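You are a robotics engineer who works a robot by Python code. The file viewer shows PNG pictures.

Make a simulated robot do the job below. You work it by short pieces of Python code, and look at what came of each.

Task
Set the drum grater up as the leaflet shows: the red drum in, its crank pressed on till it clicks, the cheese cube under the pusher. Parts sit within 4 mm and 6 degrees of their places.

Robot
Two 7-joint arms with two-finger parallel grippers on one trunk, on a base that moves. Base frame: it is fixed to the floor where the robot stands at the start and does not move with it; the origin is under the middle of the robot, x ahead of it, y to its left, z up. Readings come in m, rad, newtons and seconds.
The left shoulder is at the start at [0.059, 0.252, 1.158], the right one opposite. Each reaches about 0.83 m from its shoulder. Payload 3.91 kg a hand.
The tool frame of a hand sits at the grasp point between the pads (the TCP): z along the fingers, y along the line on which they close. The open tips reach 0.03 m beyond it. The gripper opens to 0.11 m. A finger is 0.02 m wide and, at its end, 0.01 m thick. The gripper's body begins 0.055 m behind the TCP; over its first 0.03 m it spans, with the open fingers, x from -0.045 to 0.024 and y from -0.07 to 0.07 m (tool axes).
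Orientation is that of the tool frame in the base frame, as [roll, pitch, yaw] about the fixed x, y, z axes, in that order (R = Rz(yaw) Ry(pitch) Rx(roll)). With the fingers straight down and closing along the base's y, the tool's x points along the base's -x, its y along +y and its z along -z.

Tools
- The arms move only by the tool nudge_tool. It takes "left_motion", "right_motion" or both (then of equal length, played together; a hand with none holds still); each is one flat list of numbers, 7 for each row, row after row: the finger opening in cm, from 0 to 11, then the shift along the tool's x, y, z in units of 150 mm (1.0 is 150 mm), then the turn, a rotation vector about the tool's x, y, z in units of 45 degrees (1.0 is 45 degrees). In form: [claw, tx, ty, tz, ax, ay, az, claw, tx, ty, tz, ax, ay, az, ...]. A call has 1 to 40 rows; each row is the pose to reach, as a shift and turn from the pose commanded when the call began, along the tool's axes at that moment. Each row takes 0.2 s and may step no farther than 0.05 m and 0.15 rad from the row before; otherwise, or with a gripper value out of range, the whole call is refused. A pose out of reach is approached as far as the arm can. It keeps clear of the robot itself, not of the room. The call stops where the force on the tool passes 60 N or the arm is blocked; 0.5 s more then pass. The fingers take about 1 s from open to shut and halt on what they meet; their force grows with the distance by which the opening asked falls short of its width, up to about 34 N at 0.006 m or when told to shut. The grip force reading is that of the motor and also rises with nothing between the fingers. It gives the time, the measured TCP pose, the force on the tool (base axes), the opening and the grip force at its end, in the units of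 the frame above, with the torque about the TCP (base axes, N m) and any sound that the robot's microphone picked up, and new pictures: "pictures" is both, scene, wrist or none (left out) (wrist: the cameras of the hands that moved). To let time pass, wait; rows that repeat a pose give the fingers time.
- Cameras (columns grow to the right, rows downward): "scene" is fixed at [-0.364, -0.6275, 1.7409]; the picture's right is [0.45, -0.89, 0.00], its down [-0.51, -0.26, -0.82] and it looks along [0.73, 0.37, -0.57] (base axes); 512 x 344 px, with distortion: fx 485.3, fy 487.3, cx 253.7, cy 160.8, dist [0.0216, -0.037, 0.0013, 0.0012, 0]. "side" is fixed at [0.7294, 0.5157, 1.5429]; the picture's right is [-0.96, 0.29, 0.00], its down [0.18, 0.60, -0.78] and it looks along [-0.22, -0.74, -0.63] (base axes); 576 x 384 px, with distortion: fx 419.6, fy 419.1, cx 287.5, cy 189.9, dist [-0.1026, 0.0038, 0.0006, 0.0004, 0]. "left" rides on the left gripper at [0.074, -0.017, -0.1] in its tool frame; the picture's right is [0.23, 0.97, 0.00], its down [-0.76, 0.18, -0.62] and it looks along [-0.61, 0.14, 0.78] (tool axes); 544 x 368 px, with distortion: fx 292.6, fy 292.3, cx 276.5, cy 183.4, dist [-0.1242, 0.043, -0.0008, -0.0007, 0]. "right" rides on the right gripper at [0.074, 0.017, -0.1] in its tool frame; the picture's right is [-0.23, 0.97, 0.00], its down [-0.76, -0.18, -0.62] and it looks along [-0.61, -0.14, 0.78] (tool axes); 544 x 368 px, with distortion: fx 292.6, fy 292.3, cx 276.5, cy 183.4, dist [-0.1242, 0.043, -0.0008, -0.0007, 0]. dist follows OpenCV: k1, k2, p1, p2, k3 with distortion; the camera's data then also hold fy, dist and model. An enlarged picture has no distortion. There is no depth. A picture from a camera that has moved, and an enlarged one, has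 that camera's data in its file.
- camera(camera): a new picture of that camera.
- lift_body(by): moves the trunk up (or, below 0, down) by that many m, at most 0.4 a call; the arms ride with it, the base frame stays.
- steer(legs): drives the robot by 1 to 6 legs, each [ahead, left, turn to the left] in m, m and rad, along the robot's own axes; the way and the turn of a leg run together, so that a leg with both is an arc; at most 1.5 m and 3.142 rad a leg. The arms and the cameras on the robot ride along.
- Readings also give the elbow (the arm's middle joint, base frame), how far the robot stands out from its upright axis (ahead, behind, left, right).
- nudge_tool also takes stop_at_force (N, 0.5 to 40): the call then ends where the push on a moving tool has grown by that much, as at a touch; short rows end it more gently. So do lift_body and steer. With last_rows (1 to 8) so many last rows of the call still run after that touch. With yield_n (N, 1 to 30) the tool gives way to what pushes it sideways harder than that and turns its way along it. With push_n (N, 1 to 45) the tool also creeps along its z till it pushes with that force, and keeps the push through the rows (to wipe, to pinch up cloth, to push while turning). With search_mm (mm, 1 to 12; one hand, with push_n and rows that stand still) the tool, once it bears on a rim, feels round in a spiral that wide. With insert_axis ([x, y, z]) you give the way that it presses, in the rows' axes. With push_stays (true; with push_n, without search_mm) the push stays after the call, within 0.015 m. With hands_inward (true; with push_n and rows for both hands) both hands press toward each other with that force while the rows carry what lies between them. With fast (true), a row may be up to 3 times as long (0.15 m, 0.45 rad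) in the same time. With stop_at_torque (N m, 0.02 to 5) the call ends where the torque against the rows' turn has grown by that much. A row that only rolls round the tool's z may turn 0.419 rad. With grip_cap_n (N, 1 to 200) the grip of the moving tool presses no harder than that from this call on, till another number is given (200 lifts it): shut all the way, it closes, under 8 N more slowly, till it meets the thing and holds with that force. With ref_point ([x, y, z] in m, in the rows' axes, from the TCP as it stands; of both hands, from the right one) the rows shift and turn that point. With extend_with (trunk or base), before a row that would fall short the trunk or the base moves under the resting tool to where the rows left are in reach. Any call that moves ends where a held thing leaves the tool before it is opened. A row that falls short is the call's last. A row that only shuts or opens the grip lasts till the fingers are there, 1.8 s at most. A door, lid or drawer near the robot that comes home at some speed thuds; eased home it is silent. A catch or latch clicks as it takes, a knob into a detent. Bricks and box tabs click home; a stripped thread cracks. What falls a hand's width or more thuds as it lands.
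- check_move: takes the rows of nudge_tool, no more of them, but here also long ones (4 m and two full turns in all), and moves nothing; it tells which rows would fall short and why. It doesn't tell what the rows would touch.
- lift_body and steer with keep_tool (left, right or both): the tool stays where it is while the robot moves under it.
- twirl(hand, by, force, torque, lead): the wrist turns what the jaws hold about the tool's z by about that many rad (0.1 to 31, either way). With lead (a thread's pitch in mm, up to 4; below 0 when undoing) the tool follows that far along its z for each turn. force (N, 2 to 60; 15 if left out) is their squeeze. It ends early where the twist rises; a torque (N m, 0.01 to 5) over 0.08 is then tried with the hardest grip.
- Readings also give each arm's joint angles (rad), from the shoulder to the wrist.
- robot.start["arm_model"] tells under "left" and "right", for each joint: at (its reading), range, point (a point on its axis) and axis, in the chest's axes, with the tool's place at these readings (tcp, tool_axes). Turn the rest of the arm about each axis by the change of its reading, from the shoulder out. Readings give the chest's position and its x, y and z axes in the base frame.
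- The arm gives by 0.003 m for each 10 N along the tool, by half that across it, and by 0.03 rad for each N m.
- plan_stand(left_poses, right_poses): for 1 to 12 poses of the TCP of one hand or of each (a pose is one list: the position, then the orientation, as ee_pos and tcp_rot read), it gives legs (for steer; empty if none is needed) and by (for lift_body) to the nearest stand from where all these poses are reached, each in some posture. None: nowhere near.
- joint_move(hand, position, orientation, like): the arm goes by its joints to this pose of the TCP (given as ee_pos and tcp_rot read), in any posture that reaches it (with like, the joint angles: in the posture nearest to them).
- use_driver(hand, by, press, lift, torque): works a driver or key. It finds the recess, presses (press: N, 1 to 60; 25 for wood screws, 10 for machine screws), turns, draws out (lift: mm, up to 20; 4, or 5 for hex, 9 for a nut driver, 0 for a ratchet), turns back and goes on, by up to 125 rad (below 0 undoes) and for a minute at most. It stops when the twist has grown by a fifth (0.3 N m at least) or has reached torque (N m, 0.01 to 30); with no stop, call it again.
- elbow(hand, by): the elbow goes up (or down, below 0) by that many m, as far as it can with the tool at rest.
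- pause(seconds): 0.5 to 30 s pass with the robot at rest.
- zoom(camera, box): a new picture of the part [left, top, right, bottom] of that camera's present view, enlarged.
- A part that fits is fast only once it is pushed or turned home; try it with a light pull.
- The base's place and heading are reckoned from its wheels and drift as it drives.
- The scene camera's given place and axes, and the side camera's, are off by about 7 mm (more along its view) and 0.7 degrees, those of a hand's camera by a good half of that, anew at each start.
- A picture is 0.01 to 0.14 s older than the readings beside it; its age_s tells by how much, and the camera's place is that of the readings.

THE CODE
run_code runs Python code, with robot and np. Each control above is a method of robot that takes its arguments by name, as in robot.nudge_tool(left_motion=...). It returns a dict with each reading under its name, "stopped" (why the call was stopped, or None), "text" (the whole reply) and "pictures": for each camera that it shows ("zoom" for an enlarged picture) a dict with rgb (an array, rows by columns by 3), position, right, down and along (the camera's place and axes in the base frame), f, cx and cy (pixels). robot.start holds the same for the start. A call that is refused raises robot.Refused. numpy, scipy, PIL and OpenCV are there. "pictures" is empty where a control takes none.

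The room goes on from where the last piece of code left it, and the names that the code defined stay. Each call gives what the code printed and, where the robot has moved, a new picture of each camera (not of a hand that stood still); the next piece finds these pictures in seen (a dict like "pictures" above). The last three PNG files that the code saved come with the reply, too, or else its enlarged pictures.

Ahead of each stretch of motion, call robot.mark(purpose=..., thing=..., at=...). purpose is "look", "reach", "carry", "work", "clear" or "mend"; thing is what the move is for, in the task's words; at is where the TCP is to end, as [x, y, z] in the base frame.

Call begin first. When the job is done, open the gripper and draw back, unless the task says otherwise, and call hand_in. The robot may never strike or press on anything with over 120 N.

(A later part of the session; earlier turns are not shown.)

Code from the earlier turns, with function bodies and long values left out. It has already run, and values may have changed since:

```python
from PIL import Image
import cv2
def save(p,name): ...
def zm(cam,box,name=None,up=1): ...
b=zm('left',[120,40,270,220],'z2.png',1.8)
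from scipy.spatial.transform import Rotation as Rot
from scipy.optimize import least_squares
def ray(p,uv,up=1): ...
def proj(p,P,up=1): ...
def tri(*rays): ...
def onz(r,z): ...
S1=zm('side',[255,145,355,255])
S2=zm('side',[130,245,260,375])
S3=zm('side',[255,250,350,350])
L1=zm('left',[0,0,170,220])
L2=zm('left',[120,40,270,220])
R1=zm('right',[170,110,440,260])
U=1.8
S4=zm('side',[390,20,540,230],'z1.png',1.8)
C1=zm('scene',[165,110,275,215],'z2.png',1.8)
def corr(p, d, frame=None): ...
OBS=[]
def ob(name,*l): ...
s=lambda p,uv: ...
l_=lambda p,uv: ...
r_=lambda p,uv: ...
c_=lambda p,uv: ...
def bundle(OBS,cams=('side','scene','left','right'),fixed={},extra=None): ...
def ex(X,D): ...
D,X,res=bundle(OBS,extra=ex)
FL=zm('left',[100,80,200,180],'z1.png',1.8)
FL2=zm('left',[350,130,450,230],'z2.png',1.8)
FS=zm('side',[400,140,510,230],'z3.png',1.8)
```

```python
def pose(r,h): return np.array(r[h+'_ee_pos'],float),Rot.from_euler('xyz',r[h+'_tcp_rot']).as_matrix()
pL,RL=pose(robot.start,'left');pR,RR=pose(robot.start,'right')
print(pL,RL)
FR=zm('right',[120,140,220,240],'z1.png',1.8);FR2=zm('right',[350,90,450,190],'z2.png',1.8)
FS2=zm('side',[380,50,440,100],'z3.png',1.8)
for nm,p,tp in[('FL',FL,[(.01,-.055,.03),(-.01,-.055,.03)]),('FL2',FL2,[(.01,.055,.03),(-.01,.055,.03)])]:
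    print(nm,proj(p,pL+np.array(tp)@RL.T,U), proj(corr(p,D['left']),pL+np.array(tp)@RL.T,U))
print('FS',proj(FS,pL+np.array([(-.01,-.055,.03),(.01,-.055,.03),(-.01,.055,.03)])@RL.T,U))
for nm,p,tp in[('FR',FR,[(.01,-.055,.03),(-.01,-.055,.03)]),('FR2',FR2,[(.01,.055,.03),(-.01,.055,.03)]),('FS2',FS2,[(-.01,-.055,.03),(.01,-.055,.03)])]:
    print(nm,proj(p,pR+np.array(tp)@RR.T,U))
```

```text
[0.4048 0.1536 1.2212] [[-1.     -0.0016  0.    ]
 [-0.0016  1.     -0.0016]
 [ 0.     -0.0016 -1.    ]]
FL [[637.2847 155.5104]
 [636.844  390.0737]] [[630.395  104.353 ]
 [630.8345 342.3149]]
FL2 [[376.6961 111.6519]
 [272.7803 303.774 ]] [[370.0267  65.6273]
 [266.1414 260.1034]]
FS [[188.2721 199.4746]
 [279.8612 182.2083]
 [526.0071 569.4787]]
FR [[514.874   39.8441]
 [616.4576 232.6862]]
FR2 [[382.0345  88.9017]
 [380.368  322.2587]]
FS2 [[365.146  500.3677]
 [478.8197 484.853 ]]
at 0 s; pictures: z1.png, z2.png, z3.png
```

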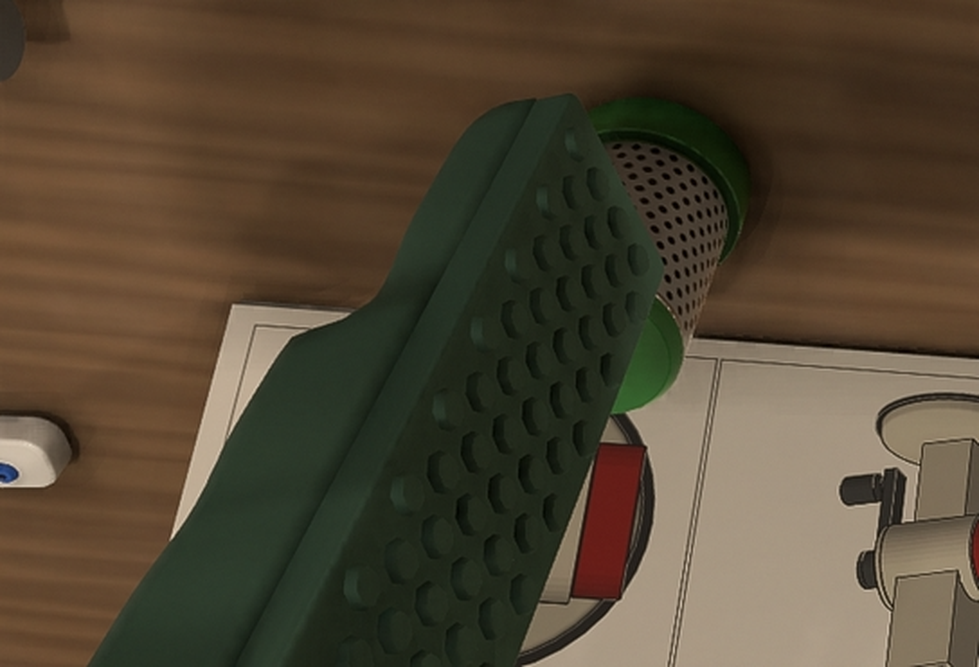

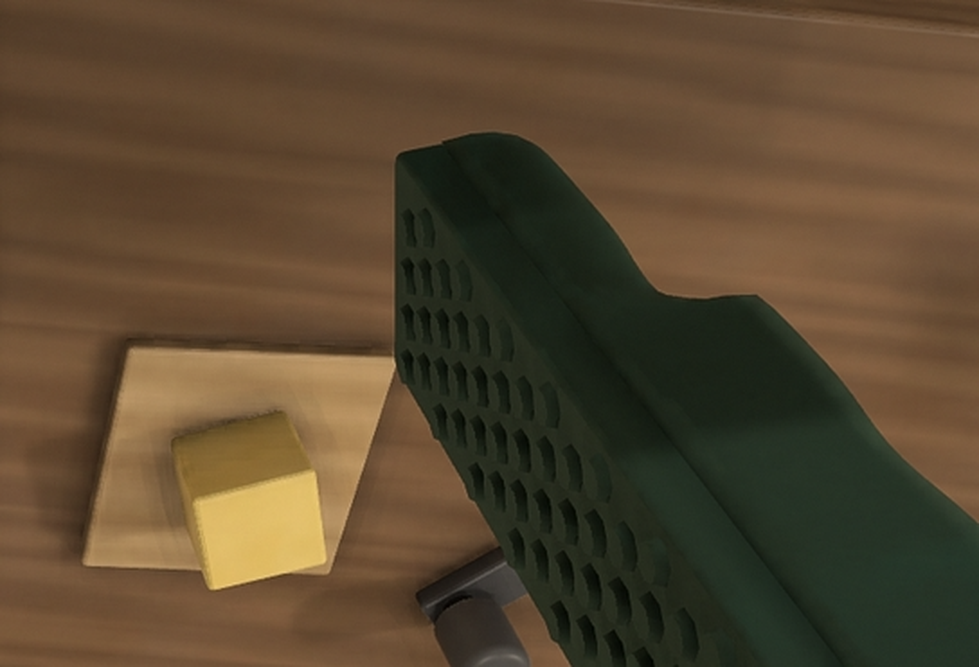

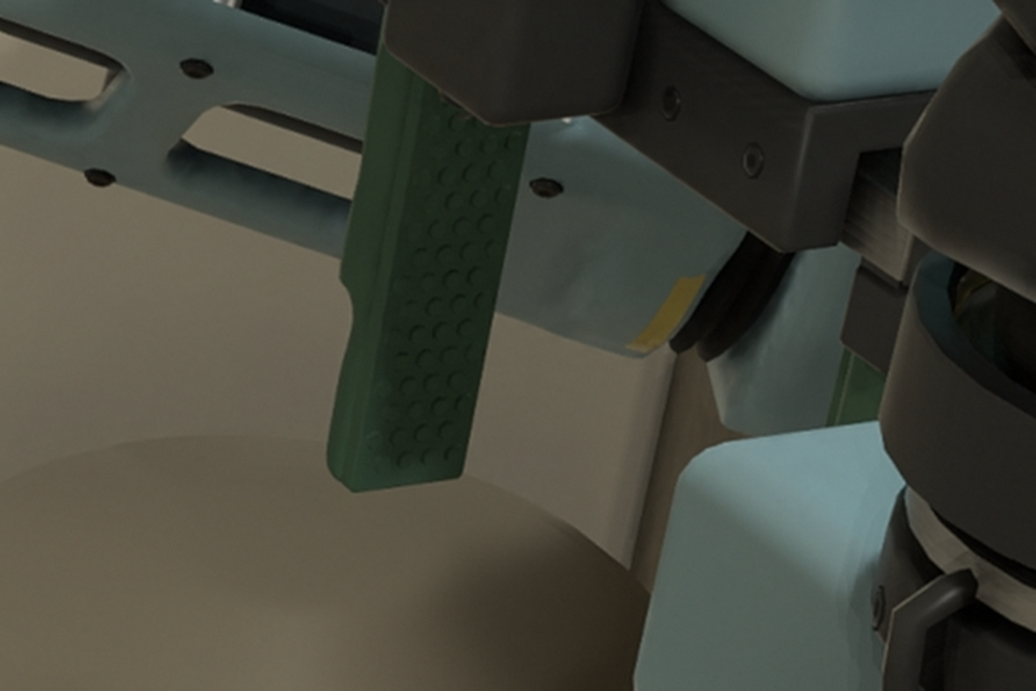

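```python
TIP=[('left',FL,(631,146),'L',1,-1),('left',FL,(634,362),'L',-1,-1),('left',FL2,(362,103),'L',1,1),('left',FL2,(265,285),'L',-1,1),
('side',FS,(183,197),'L',-1,-1),('side',FS,(271,180),'L',1,-1),('side',FS,(524,571),'L',-1,1),
('right',FR,(572,93),'R',1,-1),('right',FR,(663,270),'R',-1,-1),('right',FR2,(397,156),'R',1,1),('right',FR2,(396,370),'R',-1,1),
('side',FS2,(355,492),'R',-1,-1),('side',FS2,(462,477),'R',1,-1),
('scene',C1,(319,366),'L',1,-1)][:-1]
def bundle2(OBS,TIP,cams=('side','scene','left','right')):
    names=sorted({o[0] for o in OBS})
    X0=[tri(*[ray(o[2],o[3],o[4]) for o in OBS if o[0]==n])[0] for n in names]
    nc=len(cams)
    def f(x):
        D={c:x[6*i:6*i+6] for i,c in enumerate(cams)}
        tp=x[6*nc:6*nc+3]
        X=dict(zip(names,x[6*nc+3:].reshape(-1,3)))
        r=[]
        for n,c,p,uv,up in OBS: r+=list((proj(corr(p,D[c]),X[n],up)[0]-uv)/2.0)
        for c,p,uv,h,sx,sy in TIP:
            pp,R=(pL,RL) if h=='L' else (pR,RR)
            r+=list((proj(corr(p,D[c]),pp+R@(tp*[sx,sy,1]),U)[0]-uv)/3.0)
        for c in cams:
            k=1 if c in('side','scene') else .55
            r+=list(D[c][:3]/(np.array([.004,.004,.007])*k))+list(D[c][3:]/(0.008*k))
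        r+=list((tp-[.0095,.055,.03])/[.001,.0005,.001])
        r+=list(ex(X,D))
        return np.array(r)
    sol=least_squares(f,np.r_[np.zeros(6*nc),[.0095,.055,.03],np.ravel(X0)],x_scale=0.01)
    x=sol.x
    print('tip',x[6*nc:6*nc+3],'cost',sol.cost)
    return {c:x[6*i:6*i+6] for i,c in enumerate(cams)},dict(zip(names,x[6*nc+3:].reshape(-1,3))),sol.fun
D,X,res=bundle2(OBS,TIP)
for c in D: print(c,D[c][:3]*1000,np.degrees(D[c][3:]))
for n in X: print(n,X[n])
print(np.round(res[2*len(OBS):2*len(OBS)+2*len(TIP)].reshape(-1,2)*3,1).tolist())
print(np.abs(res[:2*len(OBS)]*2).max())
```

```text
tip [0.0095 0.0552 0.0299] cost 17.056210237961952
side [ 0.8531 -0.4412  3.5502] [-0.0582  0.1426 -0.0443]
scene [-0.35    3.4374  6.4296] [-0.8179  0.1559 -0.0265]
left [ 1.1242  1.106  -1.6278] [-0.2075 -0.1389 -0.1647]
right [-2.2455 -2.7066 -5.0696] [ 0.238  -0.2272 -0.0764]
b1 [ 0.4803 -0.0536  0.8295]
b2 [ 0.555  -0.0743  0.8295]
b3 [0.5008 0.0213 0.8294]
b4 [0.576  0.0009 0.8293]
bluetip [0.7364 0.0918 0.931 ]
c1 [ 0.5126 -0.0442  0.8641]
c2 [ 0.546  -0.0417  0.8642]
c3 [ 0.5432 -0.0085  0.8642]
c4 [ 0.5103 -0.0112  0.8642]
greentip [ 0.4729 -0.3611  0.9306]
h1 [ 0.4515 -0.1828  1.0302]
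h2 [ 0.4665 -0.1377  1.0302]
h3 [ 0.4967 -0.1962  1.0299]
h4 [ 0.5115 -0.1522  1.03  ]
hub [0.5672 0.1009 0.8424]
knob [0.5982 0.041  0.865 ]
leaf [ 0.6189 -0.1172  0.829 ]
mouth [ 0.4923 -0.1337  0.9378]
pknob [ 0.7022 -0.0821  0.898 ]
redcap [ 0.8232 -0.0132  0.9079]
[[1.6, -1.6], [-1.3, 3.9], [0.0, -0.9], [-0.4, -1.5], [-0.0, -0.3], [-0.6, 0.3], [-0.0, -0.3], [0.1, 0.8], [-1.1, -1.5], [0.8, 1.9], [-0.3, -1.7], [-0.1, -0.2], [1.3, 0.2]]
2.2958079302326837
at 0 s; pictures: none, as the robot has not moved
```

```python
from PIL import ImageDraw
def circ(c,n,r,N=180):
    n=np.array(n,float);n/=np.linalg.norm(n)
    a=np.cross(n,[0,0,1.]) if abs(n[2])<.9 else np.array([1.,0,0])-n*n[0]
    a/=np.linalg.norm(a);b=np.cross(n,a)
    t=np.linspace(0,2*np.pi,N)
    return np.array(c)+r*(np.outer(np.cos(t),a)+np.outer(np.sin(t),b))
def overlay(p,curves,name,up=1.8,gain=1.0):
    im=Image.fromarray(np.clip(p['rgb']*float(gain),0,255).astype(np.uint8));im=im.resize((int(im.width*up),int(im.height*up)),Image.LANCZOS)
    d=ImageDraw.Draw(im)
    for c in curves:
        uv=proj(p,c,up)
        if len(uv)==1: u,v=uv[0];d.line([u-4,v,u+4,v],fill=(0,255,0));d.line([u,v-4,u,v+4],fill=(0,255,0))
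        elif len(uv)>50:
            for u,v in uv[::3]: d.ellipse([u-.7,v-.7,u+.7,v+.7],fill=(0,255,255))
        else: d.line([tuple(x) for x in uv],fill=(0,255,255))
    im.save(name)
def cdist(p,C,pts,up):
    uv=proj(p,C,up);out=[]
    for q in np.array(pts,float):
        a=uv[:-1];b=uv[1:];t=np.clip(((q-a)*(b-a)).sum(1)/((b-a)**2).sum(1),0,1)
        dd=np.linalg.norm(a+t[:,None]*(b-a)-q,axis=1);i=dd.argmin()
        e=(b-a)[i];w=q-a[i]
        out.append(dd[i]*np.sign(e[0]*w[1]-e[1]*w[0]))
    return out
SD=zm('side',[135,275,195,335],'z1.png',1.8)
SM=zm('side',[275,175,335,250],'z2.png',1.8)
CD=zm('scene',[225,115,270,160],'z3.png',1.8)
```

```text
at 0 s; pictures: z1.png, z2.png, z3.png
```

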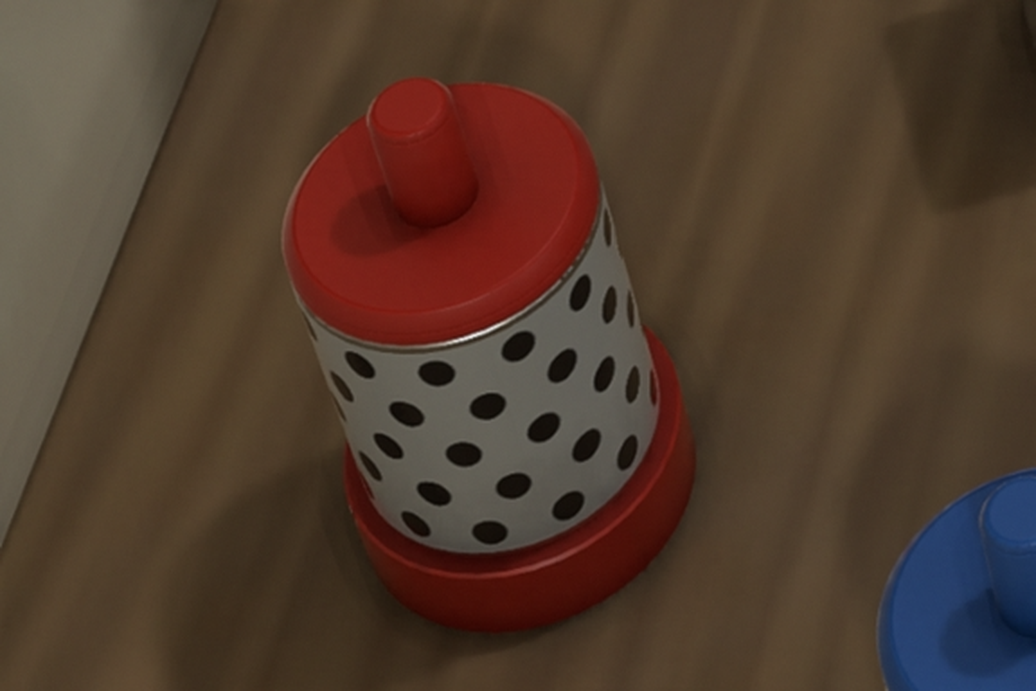

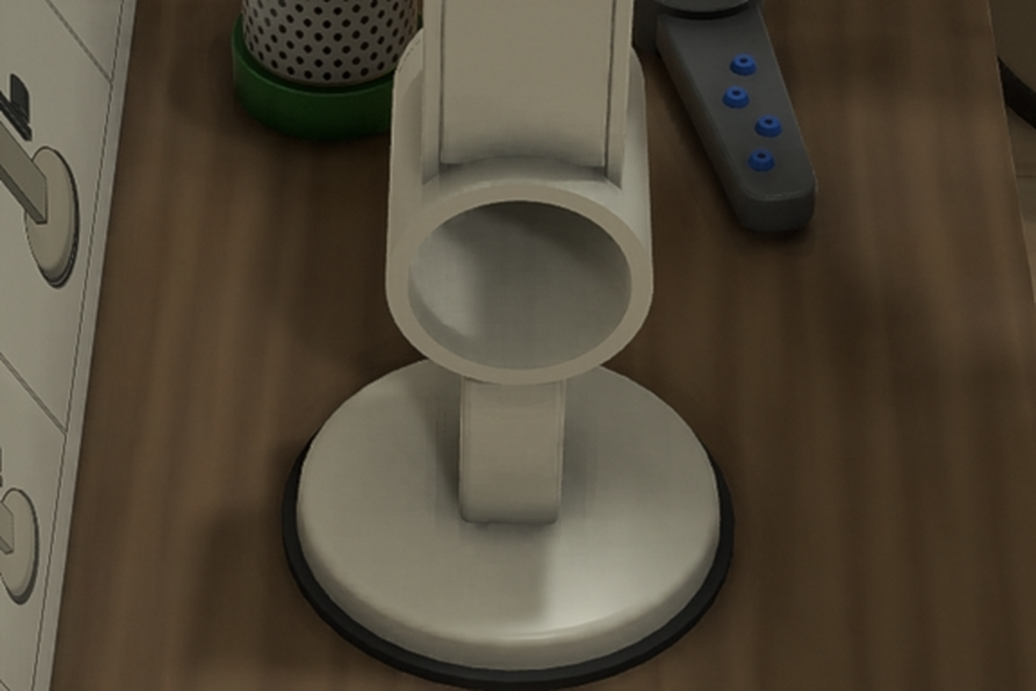

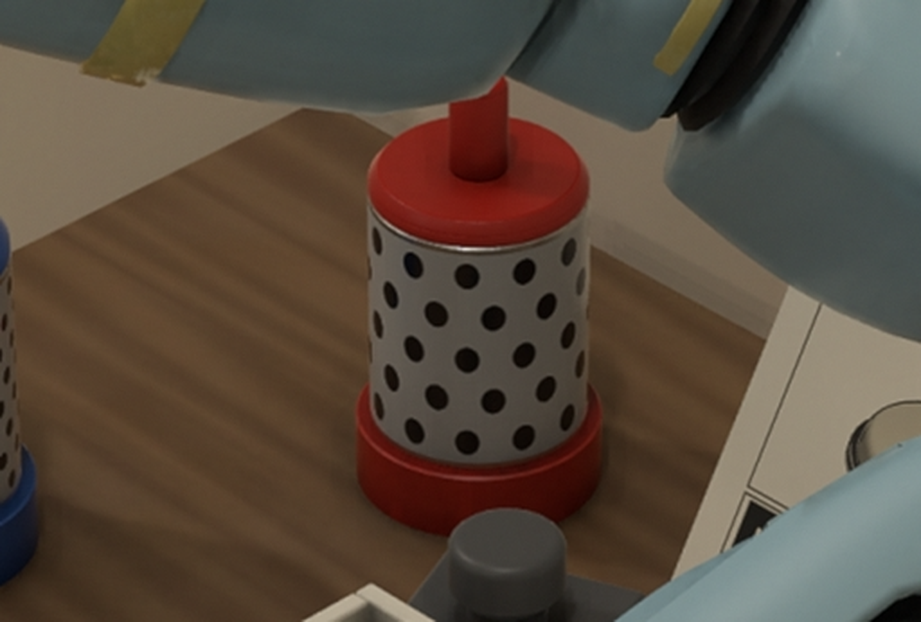

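```python
sd=corr(SD,D['side']);cd=corr(CD,D['scene']);sm=corr(SM,D['side']);l1=corr(L1,D['left']);l2=corr(L2,D['left']);r1=corr(R1,D['right']);s2=corr(S2,D['side']);s3=corr(S3,D['side']);s1=corr(S1,D['side']);c1=corr(C1,D['scene'])
Z=[0,0,1]
def fd(x):
    cx,cy,z0,zc,zs,zt,rc,rb,rt,ztip,rs=x
    C=lambda z,r:circ([cx,cy,z],Z,r)
    r=[]
    r+=cdist(sd,C(z0,rc),[(400,601),(450,626),(500,632),(560,620),(620,586),(670,535)],U)
    r+=cdist(cd,C(z0,rc),[(365,490),(400,519),(440,532),(580,508),(597,485)],U)
    r+=cdist(sd,C(zc,rc),[(380,537),(430,567),(480,575),(540,566),(600,535),(660,475),(680,390),(660,340)],U)
    r+=cdist(cd,C(zc,rc),[(358,415),(380,452),(430,474),(480,480),(540,470),(585,445),(603,412)],U)
    r+=cdist(sd,C(zc,rb),[(400,528),(450,549),(490,553),(550,538),(610,500),(650,443)],U)
    r+=cdist(cd,C(zc,rb),[(385,435),(430,459),(480,465),(540,453),(575,432)],U)
    r+=cdist(sd,C(zs,rb),[(330,327),(400,346),(470,336),(540,298),(590,240)],U)
    r+=cdist(cd,C(zs,rb),[(385,219),(430,241),(480,247),(540,237),(575,217)],U)
    r+=cdist(sd,C(zt,rt),[(294,230),(330,298),(400,313),(480,293),(550,238),(580,165),(540,98),(480,84),(330,150)],U)
    r+=cdist(sd,C(zt,rs),[(400,212),(430,226),(460,216),(477,187)],U)
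    r+=cdist(cd,C(zt,rs),[(452,170),(478,181),(505,171)],U)
    r+=list(proj(sd,[cx,cy,ztip],U)[0]-[410,106])
    return r
so=least_squares(fd,[.823,-.013,.823,.84,.90,.908,.03,.027,.024,.93,.007],x_scale=.01);print(so.x,np.abs(so.fun).max());DR=so.x
# housing
def fh(x):
    cx,cy,cz,yaw,ri,ro=x;n=[-np.sin(yaw),np.cos(yaw),0]
    r=[]
    r+=cdist(sm,circ([cx,cy,cz],n,ri),[(408,280),(430,229),(480,204),(520,200),(580,214),(615,243),(631,285),(605,340),(560,363),(515,368),(460,356),(420,320)],U)
    r+=cdist(sm,circ([cx,cy,cz],n,ro),[(387,285),(410,338),(460,373),(520,385),(590,369),(635,330),(653,285),(620,218),(520,183),(420,213)],U)
    r+=cdist(l1,circ([cx,cy,cz],n,ri),[(190,125),(211,150),(205,195),(180,228),(158,235),(137,205),(146,160),(168,132)],U)
    r+=[(yaw-np.radians(-17.5))/0.01]
    return r
so=least_squares(fh,[.492,-.134,.938,-.3,.028,.034],x_scale=.01);print(so.x,np.degrees(so.x[3]),np.abs(so.fun).max());HM=so.x
for a_,b_ in(('h1','h2'),('h3','h4'),('b1','b3'),('b2','b4')):
    v=X[b_]-X[a_];print(a_,b_,np.linalg.norm(v),np.degrees(np.arctan2(-v[0],v[1])))
for a_,b_ in(('h1','h3'),('h2','h4'),('b1','b2'),('c1','c2'),('c4','c3')):
    v=X[b_]-X[a_];print(a_,b_,np.linalg.norm(v),np.degrees(np.arctan2(v[1],v[0])))
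zt=DR[2]
sF=corr(robot.start['pictures']['side'],D['side']);lF=corr(robot.start['pictures']['left'],D['left']);rF=corr(robot.start['pictures']['right'],D['right']);cF=corr(robot.start['pictures']['scene'],D['scene'])
print('front edge',[onz(ray(sF,uv),zt) for uv in[(339,68),(360,220),(384,383)]],onz(ray(lF,(331,74)),zt))
print('back edge',[onz(ray(sF,uv),zt) for uv in[(219,68),(160,222),(99,383)]],onz(ray(cd,(306,108),U),zt))
print('left end',onz(ray(lF,(228,219)),zt))
print('pusher plate',[tri(ray(s2,(572,67),U),ray(c1,(700,281),U))])
print('leaf top',tri(ray(sF,(168,161)),ray(cF,(308,107))),tri(ray(sF,(208,74)),ray(cF,(421,157))),tri(ray(sF,(267,162)),ray(cF,(368,269))))
print('leaf back',onz(ray(s2,(402,57),U),zt),onz(ray(s2,(824,67),U),zt))
```

```text
[ 0.8224 -0.0134  0.8231  0.8402  0.9007  0.9068  0.0294  0.0252  0.0233  0.9303  0.0063] 6.930886526700052
[ 0.4927 -0.1332  0.9372 -0.3292  0.0265  0.0316] -18.86127572560884 2.3951166177598227
h1 h2 0.047501632203440974 -18.332777534320442
h3 h4 0.046348665101021015 -18.6876228615298
b1 b3 0.07762101970559585 -15.32247939358926
b2 b4 0.0780133336017628 -15.62862205845516
h1 h3 0.047067853061611466 -16.52918461976337
h2 h4 0.04733219726110566 -17.936411917329288
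b1 b2 0.07752907142794965 -15.489932004924963
c1 c2 0.033579115635689785 4.2920731096957265
c4 c3 0.033033308298054224 4.725591642943133
front edge [array([ 0.0227, -1.064 ,  0.8231]), array([ 0.3335, -0.1657,  0.8231]), array([0.4649, 0.2339, 0.8231])] [0.4664 0.2623 0.8231]
back edge [array([ 0.5166, -1.2113,  0.8231]), array([ 0.8149, -0.3004,  0.8231]), array([0.9515, 0.0952, 0.8231])] [0.9489 0.1017 0.8231]
left end [0.8585 0.1365 0.8231]
pusher plate [(array([ 0.727 , -0.1017,  0.8769]), [0.1, 0.1])]
leaf top (array([ 0.765 , -0.2246,  1.0573]), [7.8, 7.8]) (array([ 0.6289, -0.5586,  1.0844]), [2.7, 2.7]) (array([ 0.4937, -0.5052,  0.8096]), [9.8, 9.8])
leaf back [ 0.7992 -0.1791  0.8231] [ 0.619  -0.1193  0.8231]
at 0 s; pictures: none, as the robot has not moved
```

```python
AM=robot.start['arm_model']
CH0=(np.array(robot.start['chest position'],float),np.array(robot.start['chest axes'],float).T)
print(CH0)
def fk(h,q,ch=CH0,full=False):
    m=AM[h];R=np.eye(3);t=np.zeros(3);pts=[];axs=[]
    for i in range(7):
        p=np.array(m['point'][i]);a=np.array(m['axis'][i]);a=a/np.linalg.norm(a)
        pts.append(R@p+t);axs.append(R@a)
        Ri=Rot.from_rotvec(a*(q[i]-m['at'][i])).as_matrix()
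        t=t+R@(p-Ri@p);R=R@Ri
    P=R@np.array(m['tcp'])+t;RT=R@np.array(m['tool_axes']).T
    c,C=ch
    if full: return c+C@P,C@RT,c+np.array(pts)@C.T,np.array(axs)@C.T
    return c+C@P,C@RT
for h in('left','right'):
    o=fk(h,robot.start[h+'_joint angles'],full=True);print(o[0],o[1],o[2])
# gripper body size from the side picture
fs=corr(FS,D['side']);s4=corr(S4,D['side'])
def ontool(p,uv,pp,R,ax,val):
    o,d=ray(p,uv,U);o=R.T@(o-pp);d=R.T@d;return o+d*(val-o[ax])/d[ax]
print([ontool(fs,uv,pL,RL,0,-.024) for uv in[(598,163),(627,52),(425,8)]])
print([ontool(fs,uv,pL,RL,0,.024) for uv in[(849,117),(891,4)]])
print('housing',[ontool(s4,uv,pL,RL,0,-.024) for uv in[(640,345),(478,222),(455,320)]])
print('box',[ontool(s4,uv,pL,RL,0,-.045) for uv in[(497,408),(458,368),(530,322),(480,292)]])
print('flange',[ontool(s4,uv,pL,RL,1,0) for uv in[(523,215),(523,270),(530,160),(530,50)]])
TY=np.radians(-18.6);RT_=Rot.from_euler('z',TY).as_matrix()
def T(x,y,z): return RT_@np.array([x,y,z],float)
def Ti(p): return RT_.T@np.array(p,float)
for n in X: print(n,Ti(X[n]))
```

```text
(array([0.04  , 0.    , 1.1658]), array([[ 0.9082,  0.    ,  0.4186],
       [ 0.    ,  1.    ,  0.    ],
       [-0.4186,  0.    ,  0.9082]]))
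[0.404  0.1534 1.2214] [[-1.     -0.0024  0.0008]
 [-0.0024  1.     -0.0013]
 [-0.0008 -0.0012 -1.    ]] [[0.0582 0.182  1.1574]
 [0.0582 0.252  1.1574]
 [0.13   0.3106 1.1946]
 [0.3101 0.4235 1.2945]
 [0.3565 0.3447 1.3415]
 [0.404  0.1536 1.4115]
 [0.404  0.1536 1.3564]]
[ 0.2666 -0.1347  1.1986] [[-1.0001 -0.0002  0.0012]
 [-0.0002  1.     -0.0001]
 [-0.0012 -0.0001 -1.0001]] [[ 0.0582 -0.182   1.1574]
 [ 0.0582 -0.252   1.1574]
 [ 0.1436 -0.3002  1.1761]
 [ 0.3498 -0.3923  1.2405]
 [ 0.3398 -0.3089  1.2997]
 [ 0.2663 -0.1346  1.3886]
 [ 0.2664 -0.1347  1.3336]]
[array([-0.024 ,  0.0566, -0.0564]), array([-0.024 ,  0.055 , -0.0748]), array([-0.024 ,  0.012 , -0.0561])]
[array([ 0.024 ,  0.053 , -0.0529]), array([ 0.024 ,  0.0526, -0.0728])]
housing [array([-0.024 ,  0.0498, -0.1026]), array([-0.024 , -0.0511, -0.1019]), array([-0.024 , -0.0518, -0.0586])]
box [array([-0.045 ,  0.0136, -0.0596]), array([-0.045 , -0.0145, -0.0606]), array([-0.045 ,  0.0191, -0.0983]), array([-0.045 , -0.012 , -0.0943])]
flange [array([-0.0439,  0.    , -0.1295]), array([-0.0382,  0.    , -0.108 ]), array([-0.0465,  0.    , -0.1493]), array([-0.0565,  0.    , -0.1862])]
b1 [0.4723 0.1024 0.8295]
b2 [0.5497 0.1066 0.8295]
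b3 [0.4678 0.1799 0.8294]
b4 [0.5456 0.1845 0.8293]
bluetip [0.6686 0.3219 0.931 ]
c1 [0.4999 0.1216 0.8641]
c2 [0.5308 0.1347 0.8642]
c3 [0.5175 0.1652 0.8642]
c4 [0.4872 0.1522 0.8642]
greentip [ 0.5634 -0.1914  0.9306]
h1 [ 0.4862 -0.0292  1.0302]
h2 [0.486  0.0183 1.0302]
h3 [ 0.5333 -0.0275  1.0299]
h4 [0.5333 0.0189 1.03  ]
hub [0.5054 0.2765 0.8424]
knob [0.5539 0.2297 0.865 ]
leaf [0.624  0.0863 0.829 ]
mouth [0.5092 0.0303 0.9378]
pknob [0.6917 0.1462 0.898 ]
redcap [0.7844 0.25   0.9079]
at 0 s; pictures: none, as the robot has not moved
```

```python
def frame(z,x):
    z=np.array(z,float);z/=np.linalg.norm(z);x=np.array(x,float);x=x-z*(x@z);x/=np.linalg.norm(x)
    return np.stack([x,np.cross(z,x),z],1)
def TF(z,x): return RT_@frame(z,x)
def p6(p,R): return [float(v) for v in p]+[float(v) for v in Rot.from_matrix(R).as_euler('xyz')]
rad=np.radians;deg=np.degrees
def tilt(az,t): return np.array([np.sin(rad(t))*np.cos(rad(az)),np.sin(rad(t))*np.sin(rad(az)),-np.cos(rad(t))])
PR={}
PR['drum']=(T(.784,.25,.90),TF(tilt(30,28),-tilt(30,90)))
PR['crank']=(T(.505,.277,.85),TF(tilt(-44,22),-tilt(-44,90)))
PR['mount']=(T(.509,-.07,.945),TF(tilt(90,68),[0,0,1]))
PL={}
PL['ins']=(T(.509,.065,.937),TF([0,-1,0],[0,0,1]))
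PL['cheese']=(T(.509,.143,.88),TF([0,0,-1],[-1,0,0]))
PL['chute']=(T(.509,-.005,1.08),TF([0,0,-1],[-1,0,0]))
PL['pusher']=(T(.692,.146,.91),TF([0,0,-1],[-1,0,0]))
r=robot.plan_stand(left_poses=[p6(*v) for v in PL.values()],right_poses=[p6(*v) for v in PR.values()]);print(r['text'])
for k,v in PR.items(): print(k,robot.plan_stand(right_poses=[p6(*v)])['text'])
for k,v in PL.items(): print(k,robot.plan_stand(left_poses=[p6(*v)])['text'])
print(onz(ray(sF,(420,365)),0.0))
a=zm('side',[370,150,576,384],'z1.png',1.5)
a=zm('scene',[0,0,300,344],'z2.png',1.5)
```

```text
solution.py:74: UserWarning: Gimbal lock detected. Setting third angle to zero since it is not possible to uniquely determine all angles.
legs: None
by: None
drum legs: [[0.225, 0.0, 0.0]]
by: 0.0
crank legs: [[0.075, 0.15, 0.0]]
by: 0.0
mount legs: []
by: 0.0
ins legs: [[0.075, 0.0, 0.0]]
by: 0.0
cheese legs: [[0.075, 0.0, 0.0]]
by: 0.0
chute legs: [[0.075, -0.075, 0.0]]
by: 0.0
pusher legs: [[0.225, -0.075, 0.0]]
by: 0.0
[-0.0046 -0.109   0.    ]
at 0 s; pictures: scene, side, z1.png, z2.png
```

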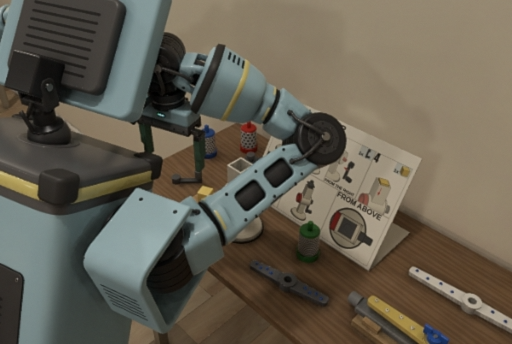

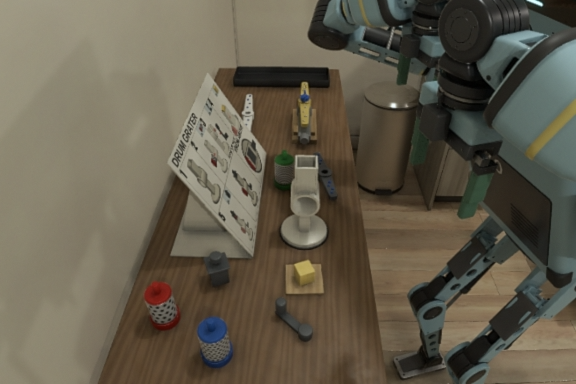

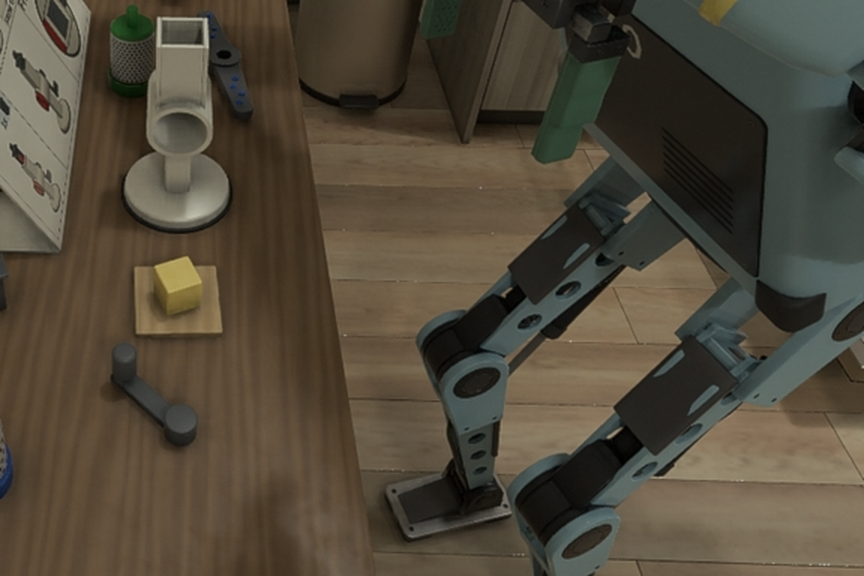

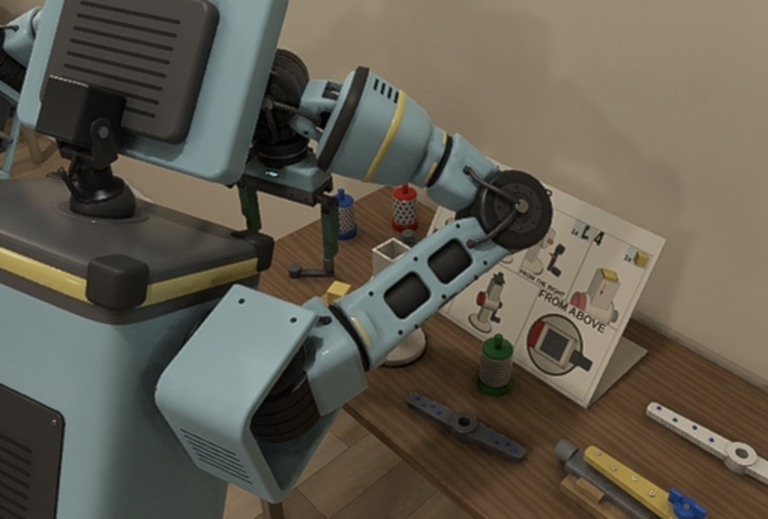

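```python
def chest_at(X0,Y0,hd,dz=0):
    # stand in table frame, heading rel. table (deg)
    Rb=RT_@Rot.from_euler('z',rad(hd)).as_matrix()
    return (T(X0,Y0,dz)+Rb@np.array([.0413,0.003,1.1658]),Rb@Rot.from_euler('y',rad(24.75)).as_matrix())
def ik(h,p,R,q0,ch,iters=60,pref=None,k=0.15):
    lo,hi=np.array(AM[h]['range']).T;q=np.array(q0,float);mid=(lo+hi)/2
    for it in range(iters):
        P,RT,pts,axs=fk(h,q,ch,True)
        e=np.r_[p-P,0.2*Rot.from_matrix(R@RT.T).as_rotvec()]
        J=np.r_[np.cross(axs,P-pts).T,0.2*axs.T]
        Jp=J.T@np.linalg.inv(J@J.T+1e-4*np.eye(6))
        u=(q-mid)/((hi-lo)/2)
        g=-u**5*k if pref is None else (pref-q)*k-u**9*k
        dq=Jp@e+((np.eye(7)-Jp@J)@g if it<iters-8 else 0)
        dq*=min(1,0.3/max(1e-9,np.abs(dq).max()))
        q=np.clip(q+dq,lo,hi)
    P,RT,pts,axs=fk(h,q,ch,True)
    return q,np.linalg.norm(p-P)+0.2*np.linalg.norm(Rot.from_matrix(R@RT.T).as_rotvec()),np.minimum(q-lo,hi-q),pts
qL0=np.array(robot.start['left_joint angles']);qR0=np.array(robot.start['right_joint angles'])
import time
t0=time.time()
PL['ins_dn']=(T(.509,.065,.937),TF([0,-1,0],[0,0,-1]))
PL['ins_bk']=(T(.509,.065,.937),TF([0,-1,0],[-1,0,0]))
for st in[(.16,.05,0),(.2,.05,0),(.2,.1,0),(.16,.05,10),(.2,.07,18.6)]:
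    ch=chest_at(*st);print('stand',st)
    for h,P_,q0 in(('right',PR,qR0),('left',PL,qL0)):
        for k,(p,R) in P_.items():
            q,e,m,pts=ik(h,p,R,q0,ch)
            print('  ',h,k,'err %.3f'%e,'margin %.2f j%d'%(m.min(),m.argmin()+1),np.round(q,2),'elbow',np.round(Ti(pts[3]),2))
print(time.time()-t0)
```

```text
stand (0.16, 0.05, 0)
   right drum err 0.067 margin 0.00 j2 [ 1.85 -0.4  -1.66  0.44 -1.83  0.99 -2.66] elbow [ 0.51 -0.04  1.11]
   right crank err 0.155 margin 0.00 j2 [ 1.68 -0.4  -1.74  1.09 -2.05  1.77 -0.66] elbow [ 0.5  -0.04  1.06]
   right mount err 0.000 margin 0.24 j4 [ 1.03  1.15 -0.98  2.27 -1.11  0.66 -1.05] elbow [ 0.32 -0.49  1.04]
   left ins err 0.000 margin 0.40 j4 [ 1.01  0.81 -1.17  2.11 -0.74  0.41 -1.57] elbow [0.37 0.53 0.96]
   left cheese err 0.000 margin 0.31 j4 [ 1.92  0.52 -1.79  2.21 -1.78  1.41 -1.44] elbow [0.52 0.45 1.13]
   left chute err 0.000 margin 0.48 j2 [ 2.36  0.08 -1.56  1.83 -1.21  1.52 -1.4 ] elbow [0.53 0.3  1.28]
   left pusher err 0.000 margin 0.59 j6 [ 1.98  0.4  -1.71  1.54 -1.59  1.42 -2.01] elbow [0.54 0.41 1.15]
   left ins_dn err 0.000 margin 0.25 j5 [ 1.58  0.84 -1.84  2.12 -2.61 -0.36 -2.7 ] elbow [0.44 0.53 1.05]
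   left ins_bk err 0.000 margin 0.31 j7 [ 0.52  0.45 -0.52  2.11 -1.39  0.92 -2.69] elbow [0.27 0.44 0.86]
stand (0.2, 0.05, 0)
   right drum err 0.000 margin 0.07 j2 [ 1.89 -0.33 -1.73  0.83 -1.91  1.03 -2.37] elbow [ 0.56 -0.06  1.12]
   right crank err 0.158 margin 0.00 j2 [ 1.65 -0.4  -1.75  1.19 -2.05  1.82 -0.56] elbow [ 0.53 -0.04  1.05]
   right mount err 0.000 margin 0.12 j4 [ 0.98  1.23 -1.01  2.39 -1.15  0.57 -1.04] elbow [ 0.34 -0.5   1.05]
   left ins err 0.000 margin 0.28 j4 [ 0.95  0.86 -1.19  2.23 -0.82  0.34 -1.54] elbow [0.39 0.54 0.96]
   left cheese err 0.000 margin 0.19 j4 [ 1.92  0.51 -1.81  2.32 -1.82  1.42 -1.3 ] elbow [0.56 0.44 1.12]
   left chute err 0.000 margin 0.47 j2 [ 2.37  0.07 -1.53  1.93 -1.2   1.5  -1.28] elbow [0.57 0.3  1.28]
   left pusher err 0.000 margin 0.59 j6 [ 1.99  0.46 -1.72  1.72 -1.61  1.42 -1.88] elbow [0.57 0.43 1.15]
   left ins_dn err 0.000 margin 0.22 j5 [ 1.46  0.89 -1.77  2.23 -2.64 -0.27 -2.76] elbow [0.46 0.54 1.03]
   left ins_bk err 0.000 margin 0.28 j4 [ 0.45  0.53 -0.57  2.23 -1.41  0.83 -2.69] elbow [0.29 0.46 0.86]
stand (0.2, 0.1, 0)
   right drum err 0.000 margin 0.26 j2 [ 1.92 -0.15 -1.75  1.1  -1.94  1.03 -2.28] elbow [ 0.58 -0.07  1.13]
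   right crank err 0.060 margin 0.00 j2 [ 1.76 -0.4  -1.82  1.4  -1.93  1.75 -0.45] elbow [0.54 0.01 1.08]
   right mount err 0.000 margin 0.16 j4 [ 0.93  1.4  -0.97  2.35 -0.82  0.62 -1.39] elbow [ 0.31 -0.47  1.09]
   left ins err 0.000 margin 0.32 j4 [ 1.06  0.72 -1.32  2.19 -1.02  0.22 -1.34] elbow [0.42 0.55 0.94]
   left cheese err 0.000 margin 0.29 j4 [ 1.95  0.33 -1.82  2.22 -1.78  1.39 -1.23] elbow [0.58 0.44 1.13]
   left chute err 0.000 margin 0.32 j2 [ 2.38 -0.08 -1.53  1.77 -1.2   1.5  -1.3 ] elbow [0.57 0.3  1.28]
   left pusher err 0.000 margin 0.60 j6 [ 1.99  0.32 -1.73  1.63 -1.59  1.41 -1.83] elbow [0.58 0.43 1.15]
   left ins_dn err 0.000 margin 0.23 j7 [ 1.36  0.73 -1.66  2.19 -2.64 -0.14 -2.78] elbow [0.47 0.56 0.99]
   left ins_bk err 0.000 margin 0.32 j4 [ 1.54  0.71 -1.87  2.19 -2.03 -0.25 -1.76] elbow [0.5  0.55 1.03]
stand (0.16, 0.05, 10)
   right drum err 0.000 margin 0.30 j2 [ 1.91 -0.1  -1.74  0.93 -1.91  1.03 -2.32] elbow [ 0.57 -0.07  1.12]
   right crank err 0.032 margin 0.00 j2 [ 1.81 -0.4  -1.82  1.21 -1.86  1.69 -0.51] elbow [0.52 0.02 1.09]
   right mount err 0.000 margin 0.12 j4 [ 0.91  1.46 -1.    2.39 -0.8   0.43 -1.37] elbow [ 0.36 -0.5   1.11]
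   left ins err 0.000 margin 0.54 j4 [ 1.14  0.61 -1.26  1.97 -0.79  0.52 -1.49] elbow [0.34 0.51 0.94]
   left cheese err 0.000 margin 0.47 j4 [ 1.95  0.32 -1.8   2.05 -1.73  1.38 -1.57] elbow [0.48 0.44 1.13]
   left chute err 0.000 margin 0.30 j2 [ 2.37 -0.1  -1.55  1.67 -1.21  1.52 -1.55] elbow [0.49 0.3  1.28]
   left pusher err 0.000 margin 0.53 j2 [ 1.98  0.13 -1.71  1.3  -1.56  1.43 -2.15] elbow [0.5  0.38 1.14]
   left ins_dn err 0.000 margin 0.29 j5 [ 1.73  0.59 -1.97  1.97 -2.57 -0.45 -2.64] elbow [0.42 0.52 1.07]
   left ins_bk err 0.000 margin 0.30 j7 [ 0.69  0.33 -0.68  1.97 -1.38  0.99 -2.7 ] elbow [0.26 0.42 0.85]
stand (0.2, 0.07, 18.6)
   right drum err 0.000 margin 0.65 j2 [ 1.94  0.25 -1.76  1.45 -2.06  1.13 -1.99] elbow [ 0.66 -0.09  1.13]
   right crank err 0.000 margin 0.11 j2 [ 1.93 -0.29 -1.91  1.52 -1.71  1.62 -0.21] elbow [0.59 0.07 1.13]
   right mount err 0.027 margin 0.00 j4 [ 1.41  1.84 -1.77  2.51 -0.29  0.37 -2.05] elbow [ 0.39 -0.48  1.19]
   left ins err 0.000 margin 0.55 j4 [ 1.17  0.46 -1.36  1.96 -0.91  0.52 -1.4 ] elbow [0.34 0.51 0.93]
   left cheese err 0.000 margin 0.50 j4 [ 1.96  0.11 -1.81  2.02 -1.72  1.37 -1.54] elbow [0.49 0.44 1.14]
   left chute err 0.000 margin 0.11 j2 [ 2.41 -0.29 -1.51  1.61 -1.18  1.5  -1.56] elbow [0.48 0.3  1.28]
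   left pusher err 0.000 margin 0.34 j2 [ 1.97 -0.07 -1.71  1.26 -1.56  1.43 -2.13] elbow [0.5  0.39 1.14]
   left ins_dn err 0.000 margin 0.30 j5 [ 1.72  0.4  -1.98  1.96 -2.56 -0.41 -2.65] elbow [0.43 0.53 1.06]
   left ins_bk err 0.000 margin 0.31 j7 [ 0.76  0.27 -0.89  1.96 -1.4   0.94 -2.69] elbow [0.27 0.43 0.85]
3.173719644546509
at 0 s; pictures: none, as the robot has not moved
```

```python
import warnings;warnings.filterwarnings('ignore')
def rel_rows(p0,R0,wps):
    rows=[]
    for p,R,g in wps:
        rows+= [float(g)]+[float(v) for v in R0.T@(np.array(p)-p0)/0.15]+[float(v) for v in Rot.from_matrix(R0.T@R).as_rotvec()/(np.pi/4)]
    return rows
def virt(st,p,R):
    X0,Y0,hd=st
    Rb=RT_@Rot.from_euler('z',rad(hd)).as_matrix();Rc=Rot.from_euler('z',0.004).as_matrix()
    return Rc@Rb.T@(p-T(X0,Y0,0))+np.array([-0.0013,-0.0035,0]),Rc@Rb.T@R
def crankR(t,skew):
    az=-44+skew
    return TF(tilt(az,t),-tilt(az,90))
def mountR(t,skew):
    # crank frame on table -> on shaft
    A=frame([0,0,-1],tilt(-44,90));B=frame([0,1,0],[0,0,-1])
    return RT_@B@A.T@RT_.T@crankR(t,skew)
def seqR(t=15,skew=15,az=35,dt=25):
    Rd=TF(tilt(az,dt),-tilt(az,90));Rc=crankR(t,skew);Rm=mountR(t,skew)
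    return [(T(.66,.1,1.13),Rd,8),(T(.76,.235,.99),Rd,8),(T(.784,.25,.90),Rd,5),(T(.77,.24,1.05),Rd,5),
      (T(.55,.12,1.14),TF([0.2,1,-.2],[0,0,1]),5),(T(.55,.07,1.14),TF([0.2,1,-.2],[0,0,1]),5),
      (T(.5,.27,1.0),Rc,5),(T(.505,.277,.855),Rc,5),(T(.5,.26,1.05),Rc,5),(T(.48,0,1.14),TF(tilt(90,35),[0,1,1]),5),(T(.5,-.11,1.02),Rm,5),(T(.509,-.10,.942),Rm,5),(T(.509,-.072,.942),Rm,5)]
t0=time.time()
for st in[(.17,.07,10),(.19,.1,8),(.18,.12,5),(.15,.1,12)]:
    w=[(*virt(st,p,R),g) for p,R,g in seqR()]
    try:
        r=robot.check_move(right_motion=rel_rows(pR,RR,w));print(st,r['text'])
    except robot.Refused as e: print(e)
print(r.keys(),time.time()-t0)
```

```text
(0.17, 0.07, 10) right hand would fall short: row 6, 7, 9, 10, 11, 12, 13 (row 6: joint 4 at its end (1 is at the shoulder); short by 0.02 m and 0.0 rad; another posture of the arm reaches the last pose; with extend_with the robot looks for a place from which the rows are in reach)
(0.19, 0.1, 8) right hand would fall short: row 5, 6, 7, 10, 11, 12, 13 (row 5: joint 4 at its end (1 is at the shoulder); short by 0.007 m and 0.07 rad; another posture of the arm reaches the last pose; with extend_with the robot looks for a place from which the rows are in reach)
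(0.18, 0.12, 5) right hand would fall short: row 11, 12, 13 (row 11: joint 4 at its end (1 is at the shoulder); short by 0.155 m and 0.785 rad; another posture of the arm reaches the last pose; with extend_with the robot looks for a place from which the rows are in reach)
(0.15, 0.1, 12) right hand would fall short: row 11, 12, 13 (row 11: joint 4 at its end (1 is at the shoulder); short by 0.154 m and 0.803 rad; another posture of the arm reaches the last pose; with extend_with the robot looks for a place from which the rows are in reach)
dict_keys(['stopped', 'text', 'right hand would fall short', 'pictures']) 8.490039348602295
at 0 s; pictures: scene, side
```

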